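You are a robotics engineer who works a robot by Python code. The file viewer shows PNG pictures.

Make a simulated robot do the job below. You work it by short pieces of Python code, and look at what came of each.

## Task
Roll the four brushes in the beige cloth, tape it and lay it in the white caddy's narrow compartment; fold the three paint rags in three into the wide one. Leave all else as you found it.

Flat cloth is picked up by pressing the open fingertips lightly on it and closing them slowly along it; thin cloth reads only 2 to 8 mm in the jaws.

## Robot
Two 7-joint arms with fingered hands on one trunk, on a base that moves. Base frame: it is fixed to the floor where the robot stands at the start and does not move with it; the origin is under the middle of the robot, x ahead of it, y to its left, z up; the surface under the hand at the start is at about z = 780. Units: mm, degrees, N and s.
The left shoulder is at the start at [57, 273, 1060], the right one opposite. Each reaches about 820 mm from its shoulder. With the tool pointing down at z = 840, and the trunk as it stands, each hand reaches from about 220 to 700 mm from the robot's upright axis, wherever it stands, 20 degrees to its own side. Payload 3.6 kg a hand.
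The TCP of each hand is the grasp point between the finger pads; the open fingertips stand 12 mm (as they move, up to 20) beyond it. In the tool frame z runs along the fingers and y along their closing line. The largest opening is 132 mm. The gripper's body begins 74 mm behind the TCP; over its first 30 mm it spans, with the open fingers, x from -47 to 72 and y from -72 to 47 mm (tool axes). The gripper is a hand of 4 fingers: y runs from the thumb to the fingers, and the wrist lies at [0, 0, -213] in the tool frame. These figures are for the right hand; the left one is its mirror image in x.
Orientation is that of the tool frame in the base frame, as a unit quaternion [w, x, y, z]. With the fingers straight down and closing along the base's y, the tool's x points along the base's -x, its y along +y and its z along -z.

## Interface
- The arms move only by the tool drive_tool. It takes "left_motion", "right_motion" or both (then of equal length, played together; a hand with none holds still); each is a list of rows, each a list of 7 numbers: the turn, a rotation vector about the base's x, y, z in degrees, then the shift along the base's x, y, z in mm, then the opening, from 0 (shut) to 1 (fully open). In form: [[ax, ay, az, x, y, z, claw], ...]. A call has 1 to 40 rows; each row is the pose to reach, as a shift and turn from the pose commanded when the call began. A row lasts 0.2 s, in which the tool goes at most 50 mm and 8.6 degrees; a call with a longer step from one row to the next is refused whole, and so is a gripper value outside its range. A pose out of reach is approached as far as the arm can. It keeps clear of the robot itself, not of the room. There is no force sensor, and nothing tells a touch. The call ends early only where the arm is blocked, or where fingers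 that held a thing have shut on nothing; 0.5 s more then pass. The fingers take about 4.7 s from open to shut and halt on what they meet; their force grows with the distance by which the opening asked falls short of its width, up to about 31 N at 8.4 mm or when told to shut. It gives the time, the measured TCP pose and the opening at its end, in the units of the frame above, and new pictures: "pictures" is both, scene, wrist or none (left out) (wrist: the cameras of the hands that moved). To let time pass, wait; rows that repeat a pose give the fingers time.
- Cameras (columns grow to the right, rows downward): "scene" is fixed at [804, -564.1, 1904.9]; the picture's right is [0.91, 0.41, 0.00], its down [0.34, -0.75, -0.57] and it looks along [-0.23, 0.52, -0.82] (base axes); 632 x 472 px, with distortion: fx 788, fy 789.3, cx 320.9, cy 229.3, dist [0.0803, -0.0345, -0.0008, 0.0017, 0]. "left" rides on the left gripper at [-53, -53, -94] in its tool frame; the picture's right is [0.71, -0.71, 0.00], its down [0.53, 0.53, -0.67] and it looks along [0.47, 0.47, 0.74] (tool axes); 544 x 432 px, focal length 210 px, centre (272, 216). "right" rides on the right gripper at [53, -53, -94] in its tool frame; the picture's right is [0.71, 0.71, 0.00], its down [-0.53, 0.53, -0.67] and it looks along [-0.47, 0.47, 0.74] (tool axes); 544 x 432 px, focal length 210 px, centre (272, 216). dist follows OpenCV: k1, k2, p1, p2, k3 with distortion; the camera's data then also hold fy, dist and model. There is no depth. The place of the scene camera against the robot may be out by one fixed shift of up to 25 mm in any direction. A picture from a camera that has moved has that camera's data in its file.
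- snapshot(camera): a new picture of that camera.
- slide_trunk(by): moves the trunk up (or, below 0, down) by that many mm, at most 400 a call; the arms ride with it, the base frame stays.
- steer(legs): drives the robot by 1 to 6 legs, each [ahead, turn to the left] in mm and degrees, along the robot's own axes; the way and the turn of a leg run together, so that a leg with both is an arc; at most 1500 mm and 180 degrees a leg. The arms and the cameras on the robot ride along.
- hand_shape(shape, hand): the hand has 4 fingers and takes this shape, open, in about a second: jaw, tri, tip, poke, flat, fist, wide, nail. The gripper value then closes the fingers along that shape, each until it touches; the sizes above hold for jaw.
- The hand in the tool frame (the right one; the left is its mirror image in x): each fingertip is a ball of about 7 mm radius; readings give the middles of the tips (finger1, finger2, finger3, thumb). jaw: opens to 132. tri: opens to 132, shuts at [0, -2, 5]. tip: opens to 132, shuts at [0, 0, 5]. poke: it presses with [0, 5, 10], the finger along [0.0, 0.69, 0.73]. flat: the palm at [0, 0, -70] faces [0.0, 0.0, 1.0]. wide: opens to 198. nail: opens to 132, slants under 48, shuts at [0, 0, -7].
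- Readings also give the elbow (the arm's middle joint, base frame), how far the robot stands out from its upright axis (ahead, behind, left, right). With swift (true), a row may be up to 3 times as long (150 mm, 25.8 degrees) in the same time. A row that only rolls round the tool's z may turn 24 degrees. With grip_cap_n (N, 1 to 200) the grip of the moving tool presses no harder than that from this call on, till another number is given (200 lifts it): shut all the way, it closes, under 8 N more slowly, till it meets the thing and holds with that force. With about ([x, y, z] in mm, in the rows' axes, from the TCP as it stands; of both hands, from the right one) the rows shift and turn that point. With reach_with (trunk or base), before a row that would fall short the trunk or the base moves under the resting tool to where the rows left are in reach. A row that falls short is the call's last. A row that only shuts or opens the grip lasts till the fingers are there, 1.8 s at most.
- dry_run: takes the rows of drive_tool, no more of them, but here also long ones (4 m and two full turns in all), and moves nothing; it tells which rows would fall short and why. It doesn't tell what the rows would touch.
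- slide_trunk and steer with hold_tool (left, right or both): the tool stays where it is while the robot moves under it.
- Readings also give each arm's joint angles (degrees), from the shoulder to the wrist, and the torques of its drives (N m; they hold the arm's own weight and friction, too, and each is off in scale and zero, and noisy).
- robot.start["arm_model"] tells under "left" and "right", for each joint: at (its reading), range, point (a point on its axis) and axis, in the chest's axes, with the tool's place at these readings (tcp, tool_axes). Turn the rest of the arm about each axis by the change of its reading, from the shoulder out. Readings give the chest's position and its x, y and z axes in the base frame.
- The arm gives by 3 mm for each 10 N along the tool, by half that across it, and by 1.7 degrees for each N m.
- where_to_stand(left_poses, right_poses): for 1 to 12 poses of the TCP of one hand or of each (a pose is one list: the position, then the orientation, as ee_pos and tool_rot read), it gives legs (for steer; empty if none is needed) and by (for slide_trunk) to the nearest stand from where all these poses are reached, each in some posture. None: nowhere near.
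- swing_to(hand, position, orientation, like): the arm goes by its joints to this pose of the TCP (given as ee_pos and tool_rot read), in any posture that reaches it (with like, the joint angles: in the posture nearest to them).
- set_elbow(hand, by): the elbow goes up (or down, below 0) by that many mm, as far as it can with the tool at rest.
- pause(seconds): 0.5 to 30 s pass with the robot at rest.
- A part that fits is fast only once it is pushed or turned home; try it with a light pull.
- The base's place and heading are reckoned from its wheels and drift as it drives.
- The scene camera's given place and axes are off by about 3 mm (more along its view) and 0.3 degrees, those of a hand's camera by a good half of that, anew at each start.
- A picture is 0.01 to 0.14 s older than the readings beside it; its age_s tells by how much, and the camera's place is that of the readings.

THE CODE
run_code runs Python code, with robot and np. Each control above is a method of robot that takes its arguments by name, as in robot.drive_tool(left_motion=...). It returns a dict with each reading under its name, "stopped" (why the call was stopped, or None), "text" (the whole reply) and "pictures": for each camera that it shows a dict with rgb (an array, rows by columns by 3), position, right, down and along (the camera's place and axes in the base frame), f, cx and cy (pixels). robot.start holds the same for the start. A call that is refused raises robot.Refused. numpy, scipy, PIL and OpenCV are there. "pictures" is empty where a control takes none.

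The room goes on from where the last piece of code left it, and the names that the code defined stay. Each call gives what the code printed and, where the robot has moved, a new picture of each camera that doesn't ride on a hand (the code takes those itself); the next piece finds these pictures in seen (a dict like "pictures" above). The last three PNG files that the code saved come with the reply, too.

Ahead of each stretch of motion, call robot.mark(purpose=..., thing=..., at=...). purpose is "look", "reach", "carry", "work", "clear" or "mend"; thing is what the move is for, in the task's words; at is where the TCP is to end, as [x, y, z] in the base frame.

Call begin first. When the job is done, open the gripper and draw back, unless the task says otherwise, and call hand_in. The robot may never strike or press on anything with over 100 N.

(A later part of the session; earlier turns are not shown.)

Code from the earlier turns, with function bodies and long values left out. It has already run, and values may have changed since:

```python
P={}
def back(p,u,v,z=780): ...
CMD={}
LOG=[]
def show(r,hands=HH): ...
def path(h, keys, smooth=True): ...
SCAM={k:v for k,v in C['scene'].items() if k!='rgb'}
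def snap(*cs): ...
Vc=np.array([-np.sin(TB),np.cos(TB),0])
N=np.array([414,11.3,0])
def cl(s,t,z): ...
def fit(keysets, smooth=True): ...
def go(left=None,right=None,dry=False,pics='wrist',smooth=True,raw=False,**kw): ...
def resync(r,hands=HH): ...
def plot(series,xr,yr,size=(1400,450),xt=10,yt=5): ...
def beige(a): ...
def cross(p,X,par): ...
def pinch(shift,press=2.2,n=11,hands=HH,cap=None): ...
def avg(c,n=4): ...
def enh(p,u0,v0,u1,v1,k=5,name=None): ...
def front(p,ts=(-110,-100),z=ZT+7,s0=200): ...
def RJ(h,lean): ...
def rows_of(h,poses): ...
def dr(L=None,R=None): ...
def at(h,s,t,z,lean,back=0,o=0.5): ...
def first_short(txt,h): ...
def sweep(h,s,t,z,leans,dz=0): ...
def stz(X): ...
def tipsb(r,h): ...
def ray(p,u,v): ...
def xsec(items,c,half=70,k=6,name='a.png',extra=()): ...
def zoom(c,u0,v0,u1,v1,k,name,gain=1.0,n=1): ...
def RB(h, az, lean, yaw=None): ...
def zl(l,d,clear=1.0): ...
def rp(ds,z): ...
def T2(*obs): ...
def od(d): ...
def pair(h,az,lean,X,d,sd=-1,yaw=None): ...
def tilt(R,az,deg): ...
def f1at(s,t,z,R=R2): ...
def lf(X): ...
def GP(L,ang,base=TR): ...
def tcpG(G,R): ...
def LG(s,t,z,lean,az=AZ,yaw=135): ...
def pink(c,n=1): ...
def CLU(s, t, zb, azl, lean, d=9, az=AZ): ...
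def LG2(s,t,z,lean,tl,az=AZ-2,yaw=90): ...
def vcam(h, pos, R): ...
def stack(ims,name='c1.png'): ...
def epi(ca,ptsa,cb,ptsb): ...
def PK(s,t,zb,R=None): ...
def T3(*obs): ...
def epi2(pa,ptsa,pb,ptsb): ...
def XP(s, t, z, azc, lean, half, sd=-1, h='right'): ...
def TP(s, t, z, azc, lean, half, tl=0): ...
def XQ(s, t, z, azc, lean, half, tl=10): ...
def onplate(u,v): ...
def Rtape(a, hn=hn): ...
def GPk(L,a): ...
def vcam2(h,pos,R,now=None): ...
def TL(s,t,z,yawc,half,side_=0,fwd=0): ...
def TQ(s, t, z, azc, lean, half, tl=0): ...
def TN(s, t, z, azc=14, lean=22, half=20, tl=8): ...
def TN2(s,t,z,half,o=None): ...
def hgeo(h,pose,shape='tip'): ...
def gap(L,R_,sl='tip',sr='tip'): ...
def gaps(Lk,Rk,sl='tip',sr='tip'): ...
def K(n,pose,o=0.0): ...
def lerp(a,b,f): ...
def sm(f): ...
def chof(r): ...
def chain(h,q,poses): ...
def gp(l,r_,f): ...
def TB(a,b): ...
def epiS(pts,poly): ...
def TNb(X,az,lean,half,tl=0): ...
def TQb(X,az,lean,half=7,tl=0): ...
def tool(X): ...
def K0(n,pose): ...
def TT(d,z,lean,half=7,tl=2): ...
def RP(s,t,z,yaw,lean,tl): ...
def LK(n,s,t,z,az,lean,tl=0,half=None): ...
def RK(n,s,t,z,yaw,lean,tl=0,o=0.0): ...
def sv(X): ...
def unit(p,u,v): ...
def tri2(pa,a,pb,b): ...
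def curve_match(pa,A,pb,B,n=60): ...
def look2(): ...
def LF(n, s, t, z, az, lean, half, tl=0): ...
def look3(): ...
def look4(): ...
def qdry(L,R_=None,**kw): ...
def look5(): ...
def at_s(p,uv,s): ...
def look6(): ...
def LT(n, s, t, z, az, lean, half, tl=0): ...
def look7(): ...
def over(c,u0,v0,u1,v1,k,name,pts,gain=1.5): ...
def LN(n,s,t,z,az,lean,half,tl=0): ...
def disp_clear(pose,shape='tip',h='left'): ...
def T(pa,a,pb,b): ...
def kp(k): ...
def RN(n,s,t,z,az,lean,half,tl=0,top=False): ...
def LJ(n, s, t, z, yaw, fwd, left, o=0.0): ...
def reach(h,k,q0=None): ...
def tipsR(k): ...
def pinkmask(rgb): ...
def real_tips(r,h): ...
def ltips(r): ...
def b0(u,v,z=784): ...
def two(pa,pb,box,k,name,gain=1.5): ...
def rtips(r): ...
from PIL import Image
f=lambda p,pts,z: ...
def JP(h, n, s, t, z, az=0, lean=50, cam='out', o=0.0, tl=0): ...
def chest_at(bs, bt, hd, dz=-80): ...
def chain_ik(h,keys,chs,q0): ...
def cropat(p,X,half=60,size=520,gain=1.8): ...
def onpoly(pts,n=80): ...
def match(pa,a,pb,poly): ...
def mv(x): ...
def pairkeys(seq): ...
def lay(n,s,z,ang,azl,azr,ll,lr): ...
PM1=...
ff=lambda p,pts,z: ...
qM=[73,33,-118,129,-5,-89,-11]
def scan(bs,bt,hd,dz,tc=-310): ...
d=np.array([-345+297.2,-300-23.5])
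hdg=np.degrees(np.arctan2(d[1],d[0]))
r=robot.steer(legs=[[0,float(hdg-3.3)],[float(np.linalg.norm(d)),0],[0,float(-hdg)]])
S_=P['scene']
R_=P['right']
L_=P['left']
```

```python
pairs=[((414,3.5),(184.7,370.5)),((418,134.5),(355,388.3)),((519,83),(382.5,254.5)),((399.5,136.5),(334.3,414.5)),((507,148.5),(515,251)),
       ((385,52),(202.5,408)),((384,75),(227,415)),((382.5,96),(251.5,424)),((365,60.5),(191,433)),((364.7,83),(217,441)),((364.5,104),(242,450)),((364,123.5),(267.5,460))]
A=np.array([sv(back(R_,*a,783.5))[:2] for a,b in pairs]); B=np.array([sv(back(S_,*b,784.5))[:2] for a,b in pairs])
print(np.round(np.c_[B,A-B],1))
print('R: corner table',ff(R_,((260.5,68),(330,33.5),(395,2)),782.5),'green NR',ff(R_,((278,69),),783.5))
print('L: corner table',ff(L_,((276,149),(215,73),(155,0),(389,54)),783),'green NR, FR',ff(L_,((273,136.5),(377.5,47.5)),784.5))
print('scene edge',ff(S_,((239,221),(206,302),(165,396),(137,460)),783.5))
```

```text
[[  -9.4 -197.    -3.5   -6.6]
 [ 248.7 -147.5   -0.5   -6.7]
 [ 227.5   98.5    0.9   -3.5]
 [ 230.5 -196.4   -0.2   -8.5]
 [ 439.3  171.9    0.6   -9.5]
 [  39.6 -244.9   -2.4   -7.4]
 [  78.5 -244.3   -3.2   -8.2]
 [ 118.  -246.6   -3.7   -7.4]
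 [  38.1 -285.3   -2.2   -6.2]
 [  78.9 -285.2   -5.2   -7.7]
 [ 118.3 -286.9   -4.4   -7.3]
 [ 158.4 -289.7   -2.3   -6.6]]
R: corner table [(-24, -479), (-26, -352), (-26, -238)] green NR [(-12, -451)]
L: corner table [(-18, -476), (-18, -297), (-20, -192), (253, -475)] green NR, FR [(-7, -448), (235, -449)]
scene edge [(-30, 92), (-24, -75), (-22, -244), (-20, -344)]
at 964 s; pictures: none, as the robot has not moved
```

```python
sh=Vc*(-5.5)
N=N+sh; SCAM=dict(SCAM); SCAM['position']=np.asarray(SCAM['position'],float)+sh
snap(); R_=P['right'];L_=P['left'];S_=P['scene']
print('R',ff(R_,((414,3.5),(278,69),(302,62),(387,21),(344,42)),783.5),'S',ff(S_,((184.7,370.5),),784.5))
chn=chof(r); qL0=np.array(r['left_joint angles']); qR0=np.array(r['right_joint angles'])
tc=-322
def two_(n,s,z,lean,o=0.0,half=107,az=20,tc_=None,dl=(0,0,0),dr=(0,0,0)):
    c=tc if tc_ is None else tc_
    return JP('left',n,s+dl[0],c+half+dl[1],z+dl[2],-az,lean,'out',o),JP('right',n,s+dr[0],c-half+dr[1],z+dr[2],az,lean,'out',o)
seq=[two_(16,40,850,35,0.0),two_(4,36,793,38),two_(4,-6,793,38),two_(4,-58,790,46,0.2),two_(3,-40,777,48,0.2)]
for h,i,q0 in (('left',0,qL0),('right',1,qR0)):
    print(h,chain_ik(h,[k[i] for k in seq],[chn]*5,q0)); print('  M',chain_ik(h,[k[i] for k in seq],[chn]*5,qM))
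    print(np.degrees((seq[0][i][2]*CMD[h][1].inv()).magnitude()))
print(qdry([k[0] for k in seq],[k[1] for k in seq]))
```

```text
R [(-13, -198), (-12, -446), (-6, -402), (-7, -245), (-6, -324)] S [(-9, -197)]
left [(0.0, [100, 35, -122, 131, -153, 62, 170], 2, [7, 17, 1231]), (5.7, [88, 31, -122, 125, -162, 67, 170], 2, [11, 16, 1163]), (10.9, [85, 30, -120, 131, -162, 77, 170], 2, [10, 13, 1140]), (44.5, [78, 22, -117, 135, -162, 95, 170], 2, [3, -17, 1092]), (52.2, [79, 22, -118, 131, -162, 92, 170], 2, [5, -21, 1097])]
  M [(0.0, [89, 41, -111, 132, 28, -68, -23], 12, [1, 59, 1183]), (0.0, [80, 36, -114, 126, 15, -70, -19], 18, [-1, 53, 1127]), (0.0, [77, 34, -116, 132, 12, -79, -17], 12, [-3, 46, 1108]), (0.0, [69, 27, -122, 136, -3, -97, -12], 8, [-16, 27, 1052]), (0.0, [69, 28, -123, 132, -6, -93, -11], 12, [-17, 31, 1052])]
26.588800777233644
right [(0.0, [68, 47, -90, 132, 28, -75, -46], 12, [-52, -751, 1100]), (0.0, [60, 44, -94, 126, 14, -72, -44], 17, [-67, -749, 1055]), (0.0, [57, 43, -97, 132, 9, -79, -41], 11, [-75, -749, 1039]), (0.1, [49, 40, -104, 137, -12, -89, -38], 6, [-103, -748, 996]), (0.0, [49, 41, -104, 133, -14, -85, -36], 10, [-104, -750, 997])]
  M [(0.3, [90, 43, -113, 132, 27, -64, -24], 12, [-18, -702, 1193]), (0.0, [81, 38, -116, 126, 14, -67, -21], 18, [-19, -698, 1135]), (0.0, [78, 37, -117, 132, 10, -75, -18], 12, [-21, -694, 1117]), (0.0, [69, 31, -123, 137, -6, -93, -14], 7, [-33, -683, 1061]), (0.0, [69, 32, -124, 133, -9, -89, -13], 11, [-35, -685, 1059])]
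134.10024190458117
left hand would fall short: row 24, 25, 26, 27, 28, 29, 30, 31 (row 24: joint 5, 7 at its end (1 is at the shoulder); short by 14.0 mm and 1.0 degrees; another posture of the arm reaches the last pose; with reach_with the robot looks for a place from which the rows are in reach)
left fingertips at the last pose, as now bent (base frame): [[390.0, -191.0, 763.0], [381.0, -228.0, 763.0], [406.0, -234.0, 792.0], [414.0, -197.0, 791.0]]
right fingertips at the last pose, as now bent (base frame): [[419.0, -447.0, 764.0], [403.0, -414.0, 764.0], [425.0, -403.0, 791.0], [441.0, -436.0, 791.0]]
at 964 s; pictures: scene
```

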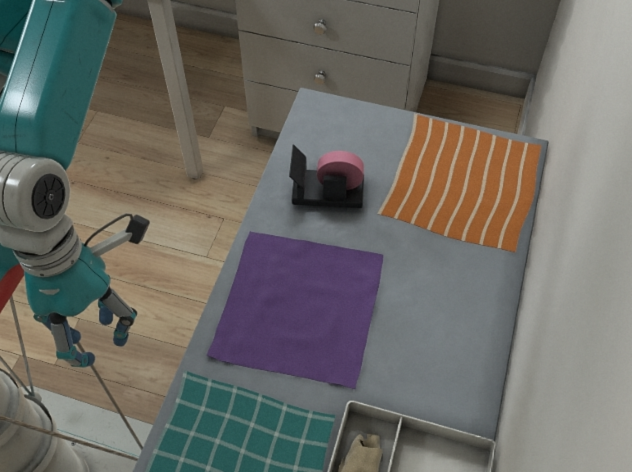

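```python
kL,kR=two_(14,42,900,35,0.0)
q=kL[2].as_quat(); 
robot.mark(purpose='reach',thing='the green rag',at=[float(x) for x in two_(1,36,793,38)[0][1]])
try:
    r=robot.swing_to(hand='left',position=[float(x) for x in kL[1]],orientation=[float(q[3]),float(q[0]),float(q[1]),float(q[2])],like=[92,43,-108,134,35,-68,-23])
    CMD['left'][0]=kL[1]; CMD['left'][1]=kL[2]
    show(r); print(r['text'][:200])
except robot.Refused as ex: print('refused',ex)
```

```text
t 967.4 stopped None
left pos [ 477.5 -202.3  903.7] d [-0.   0.2 -0.4] rot err [ 0.  -0.1  0.1] w 38.6 q [  94.   45. -106.  136.   37.  -69.  -26.] tq [11.48, 2.45, 4.31, 0.3, -0.23, -0.2, 0.15]
   tips [[-27.3, 0.2, 4.8], [0.4, 26.6, 5.2], [26.7, 0.6, 5.1], [-0.1, -25.9, 3.7]]
right pos [ 449.1 -532.6 1119.7] d [-0.4  0.1  0.2] rot err [0. 0. 0.] w 40.2 q [ 78.  77. -41. 130. 115. -92.  49.] tq [10.6, 4.82, 2.66, -1.47, -0.04, 0.2, 0.05]
   tips [[26.1, 0.2, 5.5], [-0.6, 27.1, 5.4], [-24.9, -0.4, 4.5], [-0.2, -25.6, 5.1]]
t: 967.4
left_ee_pos: [477.5, -202.3, 903.7]
left_tool_rot: [-0.082, 0.832, -0.466, 0.29]
left_width: 38.6
left_shape: jaw
left_fingertips: [[-27.3, 0.2, 4.8], [0.4, 26.6, 5.2], [26.7, 0.6, 5.1], [-0.
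at 967 s; pictures: scene
```

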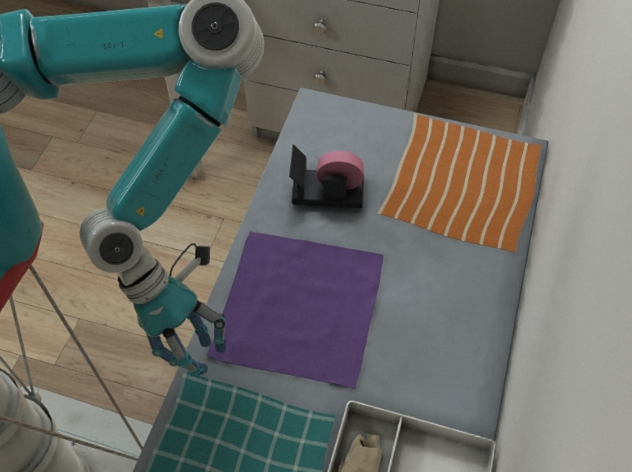

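```python
seq=[two_(15,42,850,36,0.1),two_(4,40,806,38,0.1)]
KL=[k[0] for k in seq];KR=[k[1] for k in seq]
print(min(gap(a,b,'jaw','jaw')[0] for a,b in zip(path('left',KL),path('right',KR))))
t=qdry(KL,KR); print(t[:60])
if t.startswith('every'):
    r=go(KL,KR,pics='none')
    k=two_(3,40,795,38,0.1,dl=(0,0,1.2))
    r=go([k[0]],[k[1]],pics='none')
    print([np.round(sv(x),1) for x in ltips(r)]);print([np.round(sv(x),1) for x in rtips(r)])
    snap()
    Image.fromarray(np.clip(P['left']['rgb']*1.2,0,255).astype('uint8')).resize((1088,864),Image.LANCZOS).save('L.png')
    Image.fromarray(np.clip(P['right']['rgb']*1.4,0,255).astype('uint8')).resize((1088,864),Image.LANCZOS).save('R.png')
```

```text
130.3
every row is in reach
left fingertips at the last pose, as n
t 972.6 stopped None
left pos [ 475.3 -202.9  809.1] d [-0.  -0.3 -0.8] rot err [-0.2 -0.1 -0.1] w 14.4 q [  80.   38. -112.  127.   17.  -71.  -22.] tq [11.76, 3.07, 3.68, 1.55, -0.22, -0.2, 0.12]
   tips [[-12.3, -0.5, 4.9], [0.0, 12.6, 5.7], [13.0, -0.3, 4.9], [0.0, -12.5, 5.2]]
right pos [ 498.9 -417.7  810.1] d [-0.5 -0.3  0.2] rot err [-0.2  0.3  0.1] w 12.5 q [ 66.  44. -98. 128.  17. -71. -40.] tq [13.32, 5.31, 2.7, 2.79, -0.25, -0.04, 0.02]
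   tips [[13.0, 0.0, 6.0], [0.5, 13.3, 4.8], [-12.5, 0.3, 5.0], [-0.7, -12.9, 5.4]]
t 973.5 stopped None
left pos [ 475.4 -203.2  800.5] d [ 0.1 -0.6  0.4] rot err [-0.2 -0.1 -0.1] w 14.4 q [  79.   38. -112.  126.   16.  -70.  -22.] tq [10.32, 2.55, 3.15, 1.53, -0.21, -0.06, 0.15]
   tips [[-12.3, -0.5, 4.9], [0.0, 12.6, 5.7], [13.0, -0.3, 4.9], [0.0, -12.5, 5.2]]
right pos [ 499.3 -417.6  799.6] d [-0.1 -0.2  0.7] rot err [-0.2  0.3  0.1] w 12.5 q [ 65.  44. -98. 126.  15. -71. -40.] tq [12.72, 4.4, 2.71, 2.62, -0.23, 0.02, 0.05]
   tips [[13.0, 0.0, 6.0], [0.5, 13.3, 4.8], [-12.5, 0.3, 5.0], [-0.7, -12.9, 5.4]]
[array([  36.9, -204.8,  791.5]), array([  30.8, -221.7,  790.5]), array([  43.8, -226.5,  802.5]), array([  49.7, -209.7,  801.8])]
[array([  36.7, -440.1,  789.2]), array([  29.3, -423.4,  789.8]), array([  43.1, -418.3,  800.9]), array([  50.2, -434.6,  801.2])]
at 974 s; pictures: scene, L.png, R.png
```

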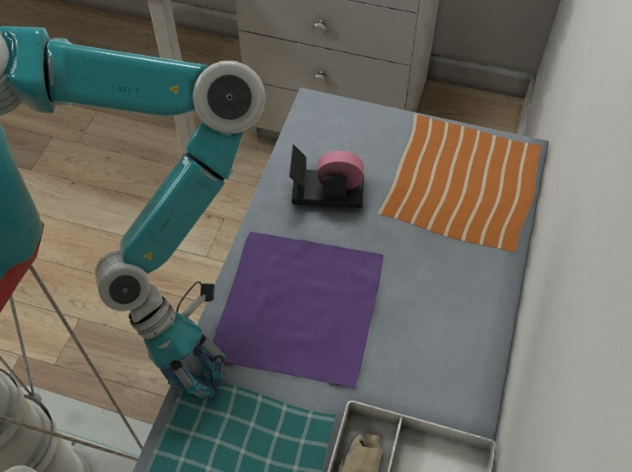

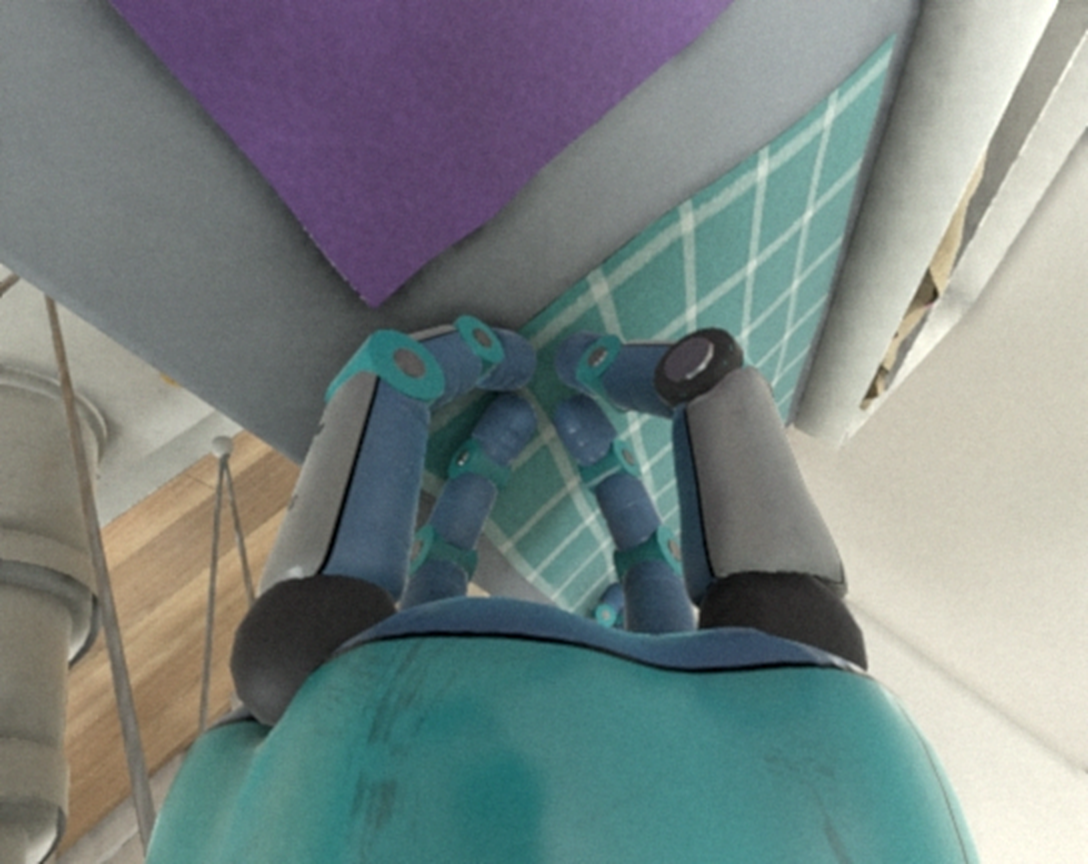

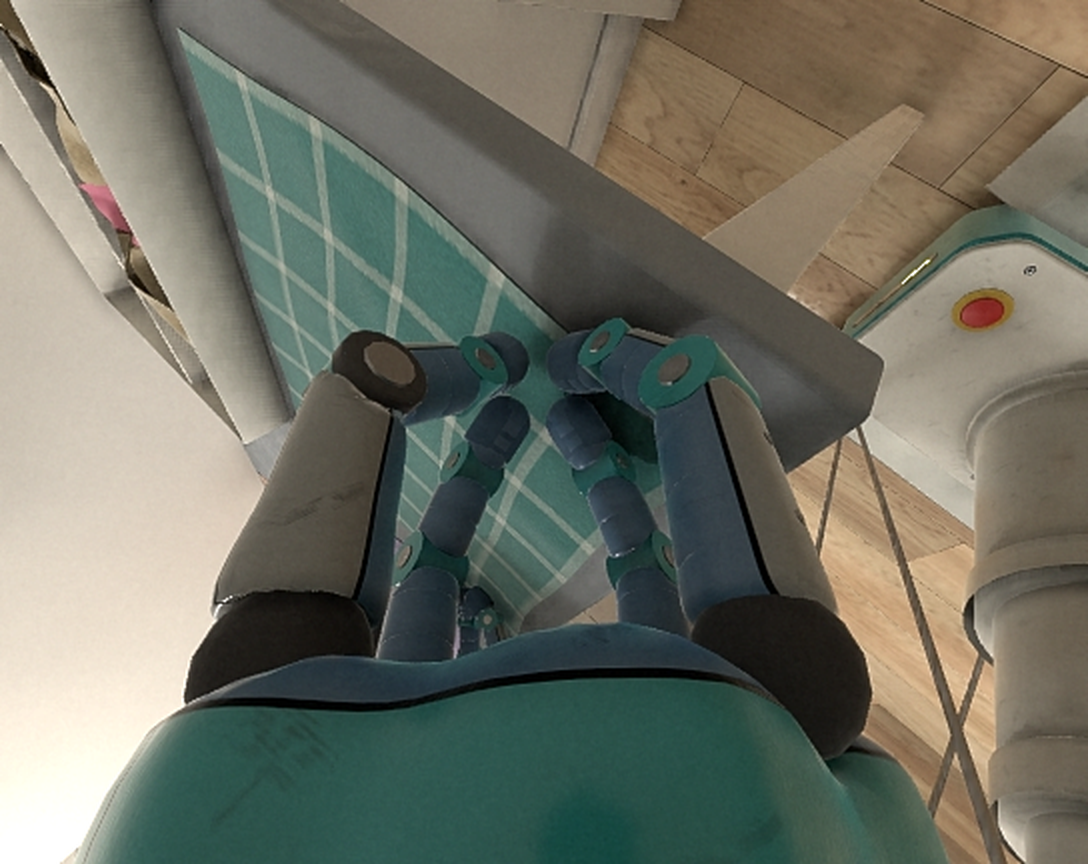

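```python
seq=[two_(1,39,794.3,38,0.1,dl=(0,0,1.7)),two_(5,-2,794.3,38,0.1,dl=(0,0,1.7))]
robot.mark(purpose='work',thing='slide the green rag over the table edge',at=[float(x) for x in seq[-1][0][1]])
r=go([k[0] for k in seq],[k[1] for k in seq],pics='none')
seq=[two_(2,-6,808,39,0.13),two_(4,-62,808,46,0.2)]
robot.mark(purpose='reach',thing='near corners of the green rag',at=[float(x) for x in two_(1,-40,777,48)[0][1]])
r=go([k[0] for k in seq],[k[1] for k in seq],pics='none')
snap()
Image.fromarray(np.clip(P['left']['rgb']*1.2,0,255).astype('uint8')).resize((1088,864),Image.LANCZOS).save('L.png')
Image.fromarray(np.clip(P['right']['rgb']*1.4,0,255).astype('uint8')).resize((1088,864),Image.LANCZOS).save('R.png')
zoom('scene',110,330,340,472,5,'Sz.png',1.5,4)
```

```text
t 975.2 stopped None
left pos [ 433.6 -207.5  800.4] d [ 0.  -0.2  0.5] rot err [-0.2 -0.1 -0.1] w 14.0 q [  76.   35. -114.  132.   13.  -78.  -18.] tq [10.4, 2.24, 3.22, 2.1, 0.05, -0.07, 0.16]
   tips [[-14.8, 0.3, 5.0], [0.0, 12.6, 5.7], [13.0, -0.3, 4.9], [0.0, -12.5, 5.2]]
right pos [ 457.1 -422.2  799.4] d [-0.6 -0.1  1.2] rot err [-0.2  0.3  0.1] w 12.5 q [  62.   43. -100.  132.   11.  -78.  -37.] tq [10.99, 4.85, 2.07, 2.96, -0.15, -0.02, 0.07]
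   tips [[13.0, 0.0, 6.0], [0.5, 13.3, 4.8], [-12.5, 0.3, 5.0], [-0.7, -12.9, 5.4]]
t 977.1 stopped None
left pos [ 383.7 -212.9  811.8] d [10.2  1.   0.3] rot err [0.1 0.8 0.1] w 26.5 q [  70.   30. -118.  139.    0.  -96.  -14.] tq [10.05, 2.39, 2.71, 2.73, -0.18, -0.17, 0.12]
   tips [[-19.4, -0.1, 5.2], [0.2, 19.3, 3.5], [20.2, -0.8, 5.4], [-0.2, -19.3, 4.8]]
right pos [ 399.8 -429.   812.8] d [2.2 0.  1.3] rot err [-0.   0.4 -0.1] w 26.5 q [  54.   40. -106.  141.   -9.  -92.  -34.] tq [9.46, 3.31, 1.85, 3.72, -0.28, 0.01, -0.03]
   tips [[19.5, -0.7, 4.6], [0.2, 20.4, 5.4], [-18.7, -1.6, 4.2], [-0.4, -18.3, 4.6]]
at 977 s; pictures: scene, L.png, R.png, Sz.png
```

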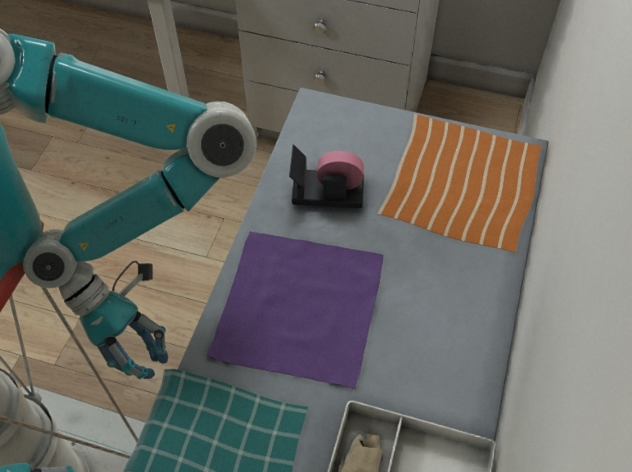

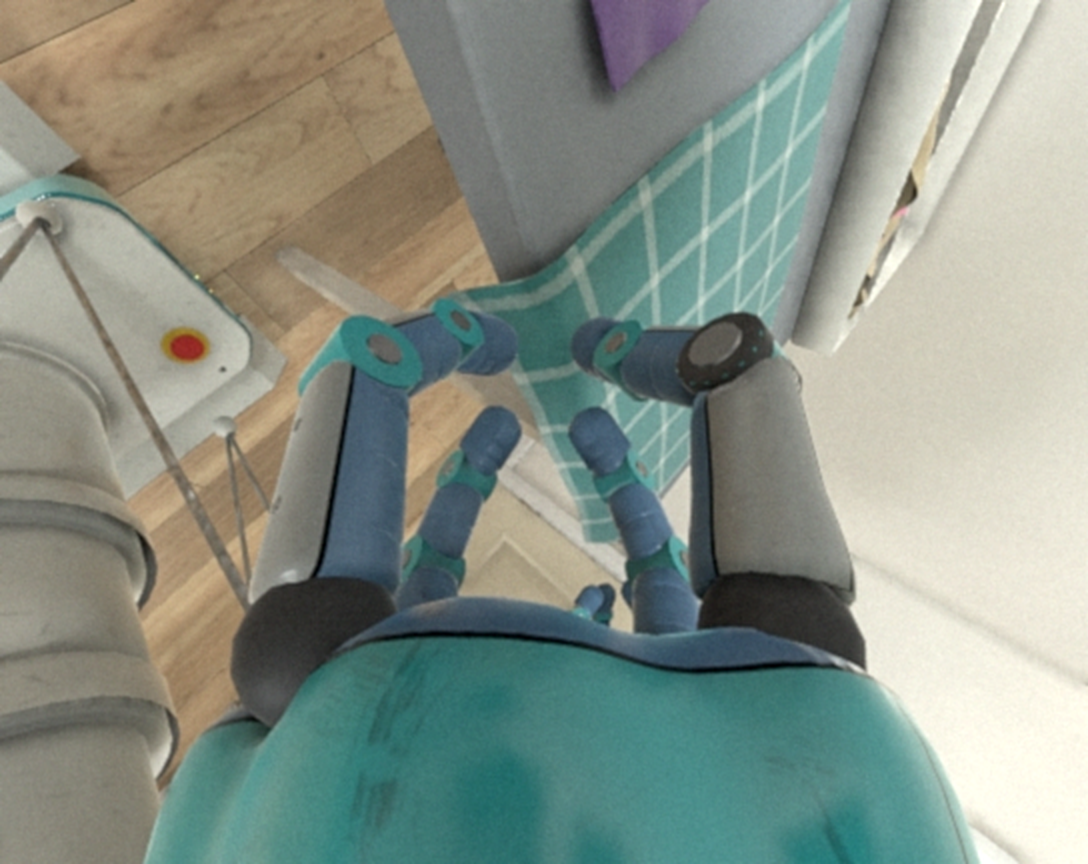

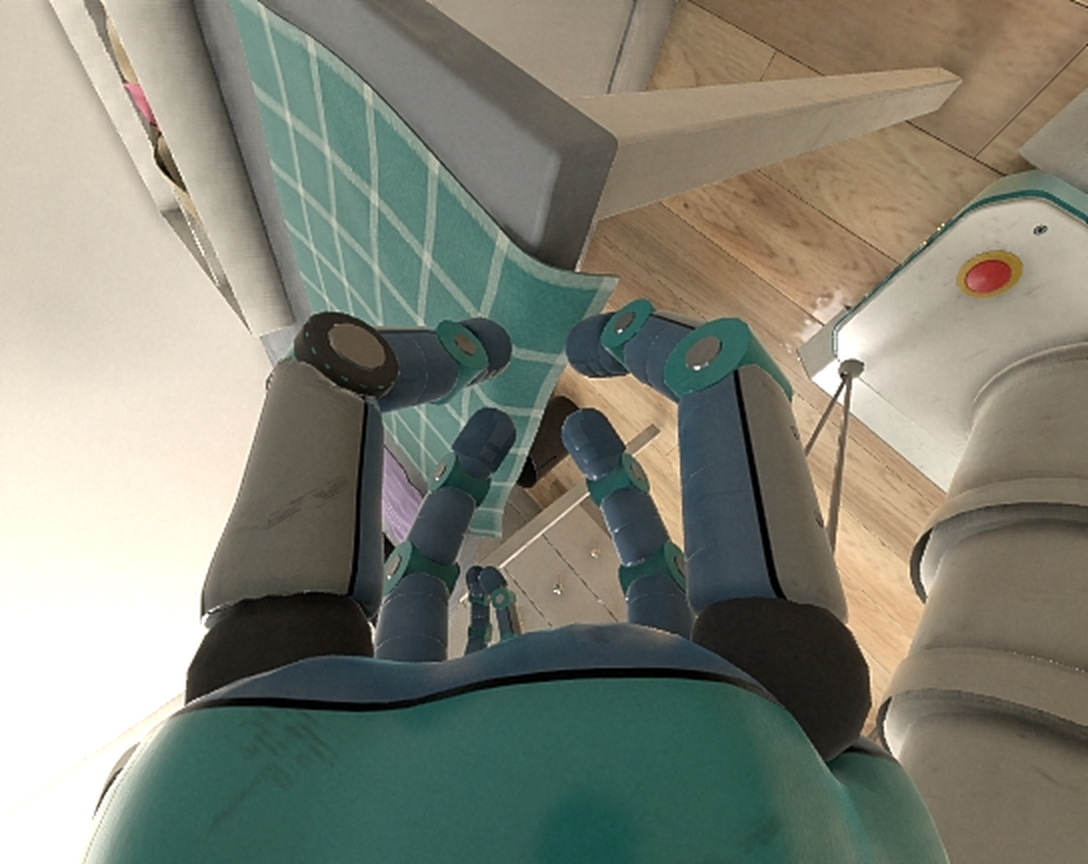

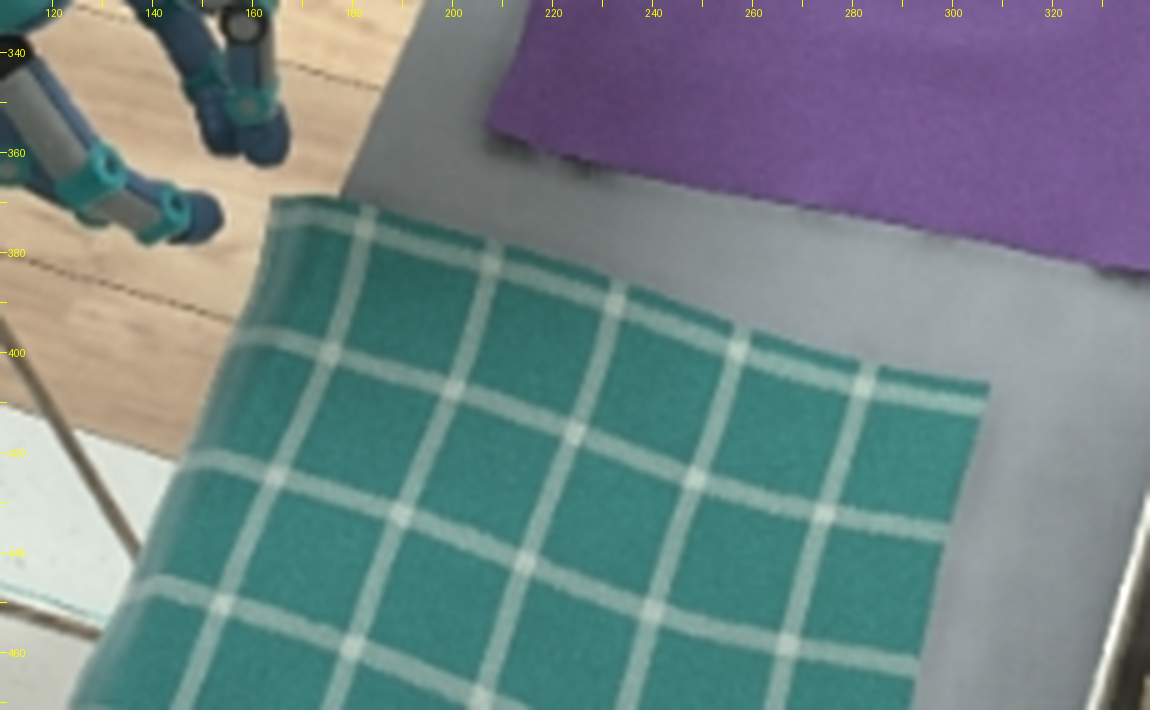

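```python
import inspect
snap()
zoom('left',150,80,400,330,4,'a.png')
zoom('right',150,80,400,330,4,'b.png')
```

```text
at 977 s; pictures: a.png, b.png
```

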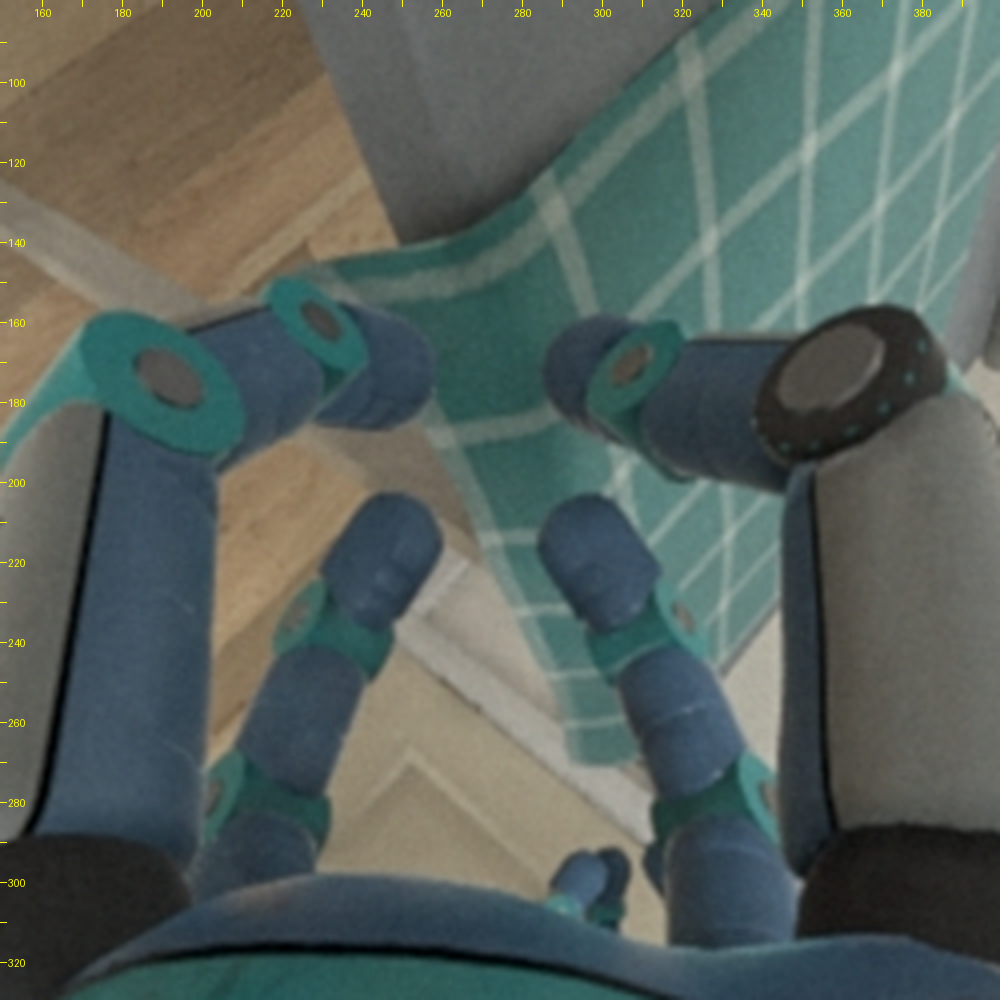

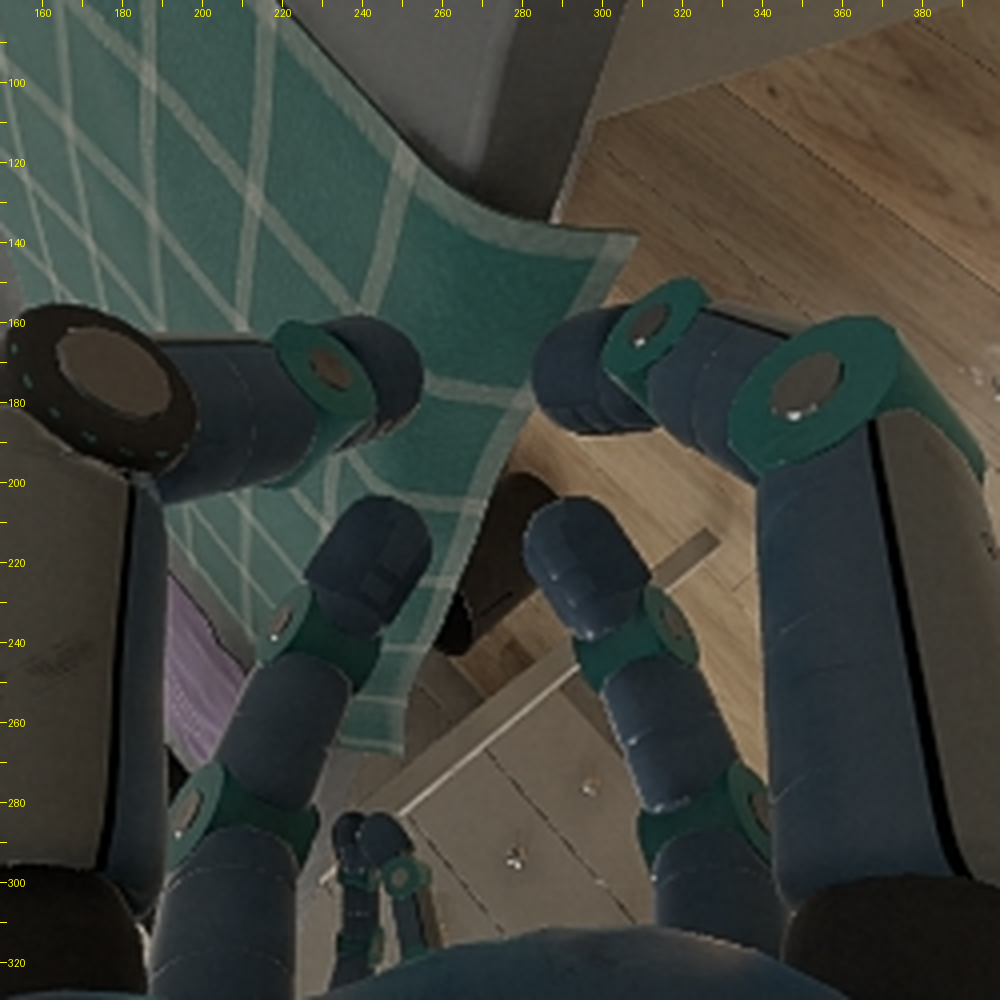

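```python
r=LOG[-1]
print('right corner',T(P['right'],(308.5,138),P['left'],(292,270)))
print('left corner',T(P['right'],(250,268),P['left'],(220,148)))
print('left corner sc',T(P['right'],(250,268),P['scene'],(164,369)))
# grid points on the near border line
Rp=[(301,141),(281,179),(268,207),(261,225),(255,241),(250,254),(247,264)]
Lp=[(294,262),(291,259),(286,248),(280,233),(271,215),(260,188),(232,149)]
for a in Rp:
    print(a,match(P['right'],a,P['left'],[(295,268),(286,248),(280,233),(271,215),(260,188),(232,149)]))
print(ltips(r),rtips(r))
print(r['text'][:2500])
zoom('scene',0,200,400,472,3,'c.png')
```

```text
right corner (array([ -42.2, -443.4,  765.8]), np.float64(1.6))
left corner (array([ -47.3, -195.2,  767.9]), np.float64(4.2))
left corner sc (array([ -45.9, -198.4,  769.7]), np.float64(0.2))
(301, 141) (array([  18. , -358.5,  660.7]), np.float64(0.0))
(281, 179) (array([ -31.9, -389.4,  759.6]), np.float64(0.0))
(268, 207) (array([ -44.8, -381.3,  784.9]), np.float64(0.0))
(261, 225) (array([ -44.7, -350.2,  784.7]), np.float64(0.0))
(255, 241) (array([ -40. , -295.5,  776. ]), np.float64(0.0))
(250, 254) (array([ -43. , -267.6,  780.9]), np.float64(0.0))
(247, 264) (array([ -42.5, -223.1,  777.6]), np.float64(0.1))
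[array([ 381.1452891 , -198.12051865,  798.44146777]), array([ 373.64146867, -224.67900351,  799.76417747]), array([ 394.4063691 , -229.56672596,  818.54046783]), array([ 399.48327899, -202.49852281,  817.98606309])] [array([ 400.74458012, -444.43978896,  800.04771843]), array([ 387.78916275, -418.97396387,  798.63743003]), array([ 406.12807752, -412.39472869,  820.15597713]), array([ 416.65092274, -434.79808071,  819.01600055])]
t: 977.1
left_ee_pos: [383.7, -212.9, 811.8]
left_tool_rot: [-0.104, 0.806, -0.451, 0.37]
left_width: 26.5
left_shape: jaw
left_fingertips: [[-19.4, -0.1, 5.2], [0.2, 19.3, 3.5], [20.2, -0.8, 5.4], [-0.2, -19.3, 4.8]]
left_joint angles: [70.3, 29.5, -118.2, 138.8, 0.3, -96.4, -14.3]
left_joint torques: [10.05, 2.39, 2.71, 2.73, -0.18, -0.17, 0.12]
left_elbow: [398.0, 39.0, 1066.0]
left hand out of reach, approached as far as the arm can: row 6 (row 6: the arm would meet the robot's body; short by 10.0 mm and 1.0 degrees)
right_ee_pos: [399.8, -429.0, 812.8]
right_tool_rot: [0.383, -0.537, 0.749, -0.062]
right_width: 26.5
right_shape: jaw
right_fingertips: [[19.5, -0.7, 4.6], [0.2, 20.4, 5.4], [-18.7, -1.6, 4.2], [-0.4, -18.3, 4.6]]
right_joint angles: [54.2, 39.6, -106.5, 141.1, -8.7, -92.2, -34.2]
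right_joint torques: [9.46, 3.31, 1.85, 3.72, -0.28, 0.01, -0.03]
right_elbow: [413.9, -738.0, 1017.1]
left joints allow a turn about the tool's z of: [100.0, -130.0]
right joints allow a turn about the tool's z of: [170.0, -150.0]
trunk travel left (down, up): [-436.0, 239.0]
robot x, y, heading: [102.6, -340.4, 5.4]
stands out: [410.0, 250.0, 430.0, 500.0]
chest position: [107.6, -341.2, 1159.8]
chest axes: [[0.9956, 0.0903, -0.0253], [-0.0903, 0.9959, 0.0], [0.0252, 0.0023, 0.9997]]
at 977 s; pictures: c.png
```

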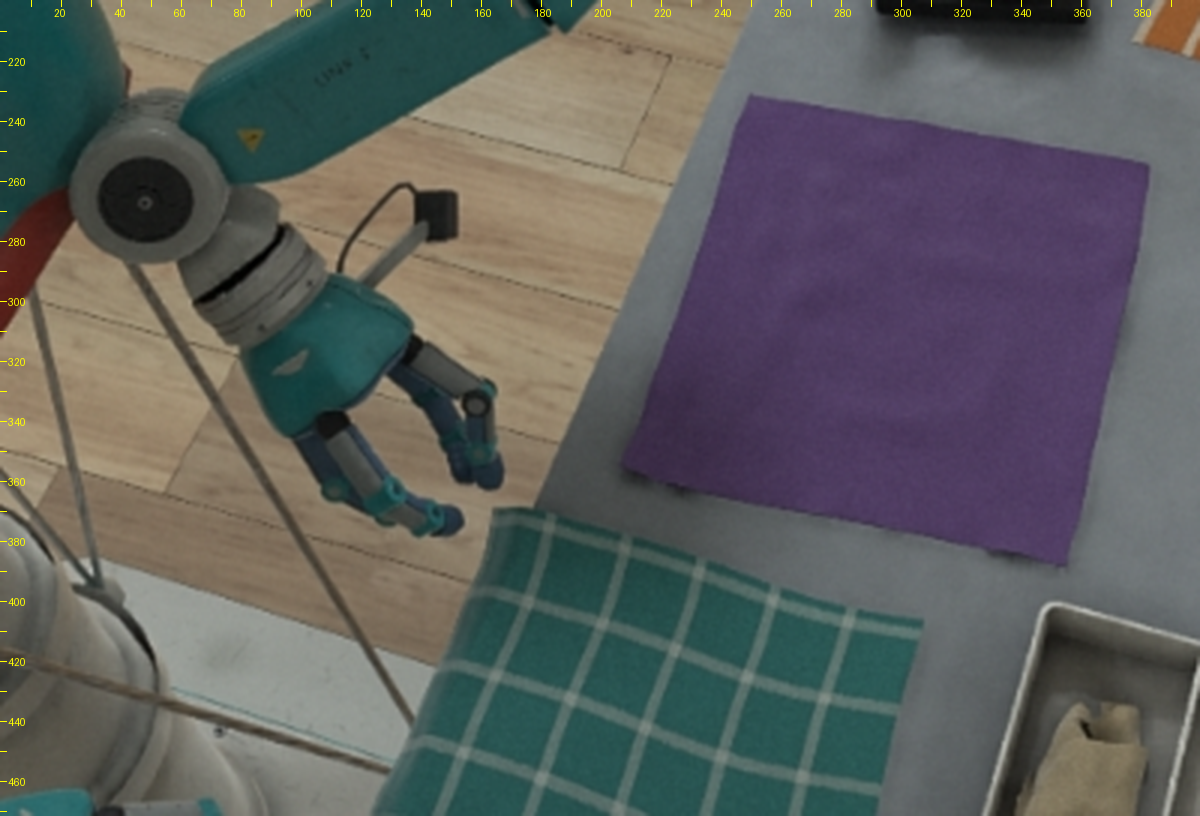

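```python
r=LOG[-1]; resync(r)
print([np.round(sv(x)).tolist() for x in ltips(r)]); print([np.round(sv(x)).tolist() for x in rtips(r)])
def lowkey(n,s,z,lean,o,half=100,az=0,dl=(0,0,0),dr=(0,0,0)):
    w=0.7071*(7+66*o); l=np.radians(lean)
    return two_(n,s+w*np.cos(l),z+w*np.sin(l),lean,o,half,az,None,dl,dr)
tc=-321
for az in (0,6,12):
  for lean,o in ((40,.64),(46,.56),(52,.5),(58,.45)):
    K=[lowkey(10,-58,753,lean,o,az=az)]
    t=qdry([k[0] for k in K],[k[1] for k in K]); print(az,lean,gap(kp(K[0][0]),kp(K[0][1]),'jaw','jaw')[0],t[:330].replace('\n',' | '))
```

```text
[[-56.0, -199.0, 798.0], [-66.0, -224.0, 800.0], [-46.0, -232.0, 818.0], [-38.0, -205.0, 818.0]]
[[-64.0, -446.0, 800.0], [-74.0, -419.0, 799.0], [-55.0, -415.0, 820.0], [-47.0, -438.0, 819.0]]
0 40 92.4 every row is in reach | left fingertips at the last pose, as now bent (base frame): [[396.0, -204.0, 766.0], [399.0, -232.0, 766.0], [421.0, -230.0, 785.0], [417.0, -203.0, 784.0]] | right fingertips at the last pose, as now bent (base frame): [[421.0, -431.0, 765.0], [418.0, -403.0, 765.0], [439.0, -401.0, 783.0], [442.0, -428.0, 7
0 46 94.9 every row is in reach | left fingertips at the last pose, as now bent (base frame): [[392.0, -205.0, 765.0], [395.0, -233.0, 765.0], [415.0, -231.0, 786.0], [411.0, -203.0, 785.0]] | right fingertips at the last pose, as now bent (base frame): [[417.0, -432.0, 764.0], [414.0, -404.0, 764.0], [433.0, -402.0, 784.0], [436.0, -429.0, 7
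0 52 96.8 every row is in reach | left fingertips at the last pose, as now bent (base frame): [[389.0, -205.0, 764.0], [392.0, -233.0, 764.0], [409.0, -231.0, 787.0], [406.0, -204.0, 786.0]] | right fingertips at the last pose, as now bent (base frame): [[414.0, -432.0, 763.0], [411.0, -404.0, 763.0], [428.0, -403.0, 785.0], [431.0, -429.0, 7
0 58 98.4 every row is in reach | left fingertips at the last pose, as now bent (base frame): [[386.0, -205.0, 763.0], [390.0, -234.0, 763.0], [404.0, -232.0, 787.0], [401.0, -205.0, 787.0]] | right fingertips at the last pose, as now bent (base frame): [[412.0, -432.0, 762.0], [408.0, -404.0, 762.0], [423.0, -403.0, 786.0], [426.0, -430.0, 7
6 40 93.7 every row is in reach | left fingertips at the last pose, as now bent (base frame): [[397.0, -203.0, 766.0], [397.0, -231.0, 766.0], [419.0, -231.0, 785.0], [418.0, -204.0, 784.0]] | right fingertips at the last pose, as now bent (base frame): [[423.0, -432.0, 765.0], [417.0, -404.0, 765.0], [437.0, -401.0, 783.0], [443.0, -427.0, 7
6 46 97.8 every row is in reach | left fingertips at the last pose, as now bent (base frame): [[393.0, -204.0, 765.0], [393.0, -232.0, 765.0], [413.0, -232.0, 786.0], [412.0, -204.0, 785.0]] | right fingertips at the last pose, as now bent (base frame): [[419.0, -432.0, 764.0], [412.0, -405.0, 764.0], [431.0, -401.0, 784.0], [437.0, -428.0, 7
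6 52 101.2 every row is in reach | left fingertips at the last pose, as now bent (base frame): [[390.0, -204.0, 764.0], [390.0, -232.0, 764.0], [408.0, -232.0, 787.0], [407.0, -205.0, 786.0]] | right fingertips at the last pose, as now bent (base frame): [[416.0, -433.0, 763.0], [410.0, -405.0, 763.0], [426.0, -402.0, 785.0], [432.0, -428.0, 7
6 58 104.2 every row is in reach | left fingertips at the last pose, as now bent (base frame): [[388.0, -205.0, 763.0], [388.0, -233.0, 763.0], [403.0, -233.0, 787.0], [402.0, -205.0, 787.0]] | right fingertips at the last pose, as now bent (base frame): [[413.0, -433.0, 762.0], [407.0, -405.0, 762.0], [421.0, -403.0, 786.0], [427.0, -429.0, 7
12 40 95.8 every row is in reach | left fingertips at the last pose, as now bent (base frame): [[399.0, -202.0, 766.0], [396.0, -230.0, 766.0], [418.0, -232.0, 785.0], [420.0, -205.0, 784.0]] | right fingertips at the last pose, as now bent (base frame): [[424.0, -433.0, 765.0], [416.0, -406.0, 765.0], [436.0, -400.0, 783.0], [444.0, -425.0, 7
12 46 101.5 every row is in reach | left fingertips at the last pose, as now bent (base frame): [[395.0, -203.0, 765.0], [392.0, -231.0, 765.0], [412.0, -233.0, 786.0], [414.0, -205.0, 785.0]] | right fingertips at the last pose, as now bent (base frame): [[420.0, -433.0, 764.0], [411.0, -406.0, 764.0], [430.0, -401.0, 784.0], [438.0, -426.0, 7
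12 52 106.4 every row is in reach | left fingertips at the last pose, as now bent (base frame): [[392.0, -203.0, 764.0], [389.0, -231.0, 764.0], [406.0, -233.0, 787.0], [409.0, -206.0, 786.0]] | right fingertips at the last pose, as now bent (base frame): [[417.0, -433.0, 763.0], [408.0, -406.0, 763.0], [425.0, -402.0, 785.0], [433.0, -427.0, 7
12 58 110.8 every row is in reach | left fingertips at the last pose, as now bent (base frame): [[389.0, -204.0, 763.0], [387.0, -232.0, 763.0], [402.0, -233.0, 787.0], [404.0, -206.0, 787.0]] | right fingertips at the last pose, as now bent (base frame): [[415.0, -433.0, 762.0], [406.0, -406.0, 762.0], [420.0, -402.0, 786.0], [428.0, -428.0, 7
at 977 s; pictures: scene
```

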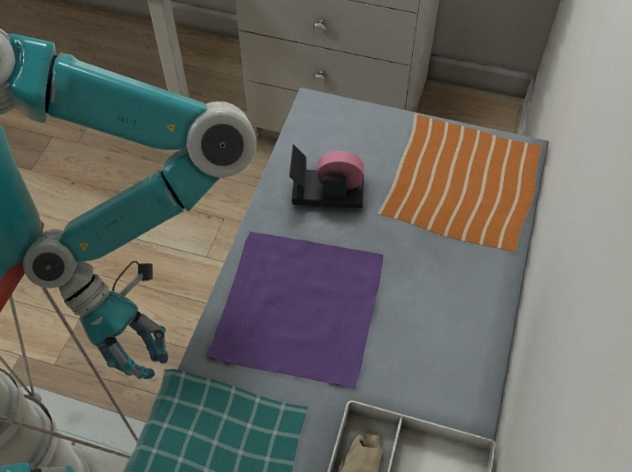

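```python
K=[lowkey(8,-59,756,55,0.48,dl=(1,0,1),dr=(0,0,-1)),lowkey(4,-37,753,55,0.48,dl=(2,0,1),dr=(0,0,-1))]
L=[k[0] for k in K]; Rk=[k[1] for k in K]
t=qdry(L,Rk); print(t[:100])
S=fit({'left':L,'right':Rk})
def lowtips(h,pose):
    p,R_,o=pose; hf=7+66*o
    X=[sv(p+R_.apply(v)) for v in ([hf,0,5],[0,hf,5],[-hf,0,5],[0,-hf,5])]
    return np.round(sorted([list(x) for x in X],key=lambda x:x[2])).astype(int).tolist()
for a,b in zip(S['left'],S['right']): print(lowtips('left',a),lowtips('right',b))
```

```text
every row is in reach
left fingertips at the last pose, as now bent (base frame): [[411.0, -203.0, 7
[[-67, -228, 791], [-57, -198, 791], [-46, -235, 814], [-36, -205, 814]] [[-65, -446, 792], [-74, -416, 792], [-54, -409, 815], [-44, -440, 815]]
[[-67, -232, 785], [-58, -198, 785], [-44, -238, 811], [-35, -204, 811]] [[-74, -412, 785], [-65, -446, 785], [-51, -406, 811], [-42, -440, 811]]
[[-67, -235, 779], [-58, -197, 779], [-42, -240, 808], [-34, -203, 808]] [[-73, -409, 778], [-64, -446, 778], [-48, -403, 807], [-40, -441, 807]]
[[-66, -238, 773], [-59, -197, 774], [-40, -242, 805], [-32, -202, 806]] [[-71, -406, 772], [-64, -447, 772], [-45, -401, 804], [-38, -442, 804]]
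[[-65, -240, 768], [-59, -196, 768], [-37, -244, 803], [-31, -200, 804]] [[-69, -402, 767], [-63, -447, 767], [-41, -399, 802], [-35, -443, 802]]
[[-63, -243, 764], [-59, -195, 764], [-34, -246, 802], [-30, -198, 802]] [[-66, -399, 762], [-62, -447, 762], [-37, -397, 800], [-32, -445, 801]]
[[-61, -246, 760], [-58, -194, 760], [-30, -247, 802], [-28, -196, 802]] [[-63, -396, 758], [-60, -448, 758], [-32, -395, 800], [-30, -446, 800]]
[[-58, -248, 757], [-58, -194, 757], [-27, -248, 802], [-27, -194, 802]] [[-59, -448, 755], [-59, -394, 755], [-28, -394, 800], [-28, -448, 800]]
[[-55, -248, 756], [-55, -194, 756], [-23, -248, 801], [-23, -194, 801]] [[-55, -448, 754], [-55, -393, 754], [-24, -393, 799], [-24, -448, 799]]
[[-49, -249, 755], [-49, -194, 755], [-18, -249, 800], [-18, -194, 800]] [[-50, -448, 753], [-50, -393, 753], [-18, -393, 798], [-18, -448, 798]]
[[-42, -249, 754], [-42, -194, 754], [-11, -249, 799], [-11, -194, 799]] [[-44, -448, 752], [-44, -393, 752], [-12, -393, 797], [-12, -448, 797]]
[[-35, -248, 754], [-35, -194, 754], [-4, -248, 799], [-4, -194, 799]] [[-37, -448, 752], [-37, -394, 752], [-6, -394, 797], [-6, -448, 797]]
at 977 s; pictures: scene
```

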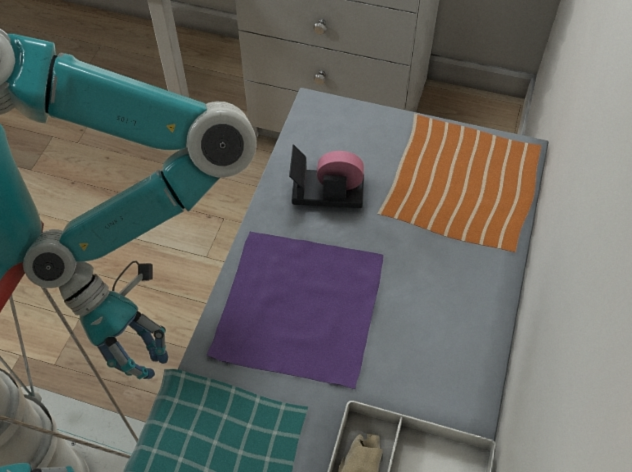

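```python
K=[lowkey(8,-60,756,55,0.48,dl=(0,0,1),dr=(0,0,-1)),lowkey(4,-37,753,55,0.48,dl=(2,0,1),dr=(0,0,-1))]
L=[k[0] for k in K]; Rk=[k[1] for k in K]
robot.mark(purpose='reach',thing='green paint rag',at=list(map(float,L[-1][1])))
r=go(L,Rk)
print([np.round(sv(x)).tolist() for x in ltips(r)]); print([np.round(sv(x)).tolist() for x in rtips(r)])
snap()
zoom('left',130,60,420,330,3,'a.png',1.3)
zoom('right',130,60,420,330,3,'b.png',1.5)
```

```text
t 979.8 stopped None
left pos [ 416.6 -216.8  779.1] d [ 0.6 -0.4 -0.2] rot err [ 0.  -0.1  0.1] w 62.8 q [  58.   21. -111.  122.   -4. -111.  -10.] tq [9.32, 0.55, 2.91, 2.71, -0.27, -0.26, 0.12]
   tips [[-38.2, -0.9, 5.0], [0.5, 38.1, 4.4], [37.9, -0.2, 4.4], [0.8, -38.0, 4.4]]
right pos [ 436.5 -415.4  777.1] d [ 0.2 -0.  -0.2] rot err [-0.1  0.1  0.2] w 63.2 q [  46.   28. -102.  124.  -16. -105.  -26.] tq [9.94, 2.4, 2.12, 4.04, -0.34, -0.05, 0.02]
   tips [[38.1, 0.2, 5.2], [0.1, 38.2, 4.9], [-38.3, -0.3, 5.5], [-0.5, -37.8, 5.2]]
[[-34.0, -194.0, 755.0], [-34.0, -249.0, 755.0], [-4.0, -248.0, 799.0], [-4.0, -195.0, 799.0]]
[[-36.0, -448.0, 752.0], [-37.0, -394.0, 752.0], [-5.0, -394.0, 796.0], [-5.0, -447.0, 796.0]]
at 980 s; pictures: scene, a.png, b.png
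```

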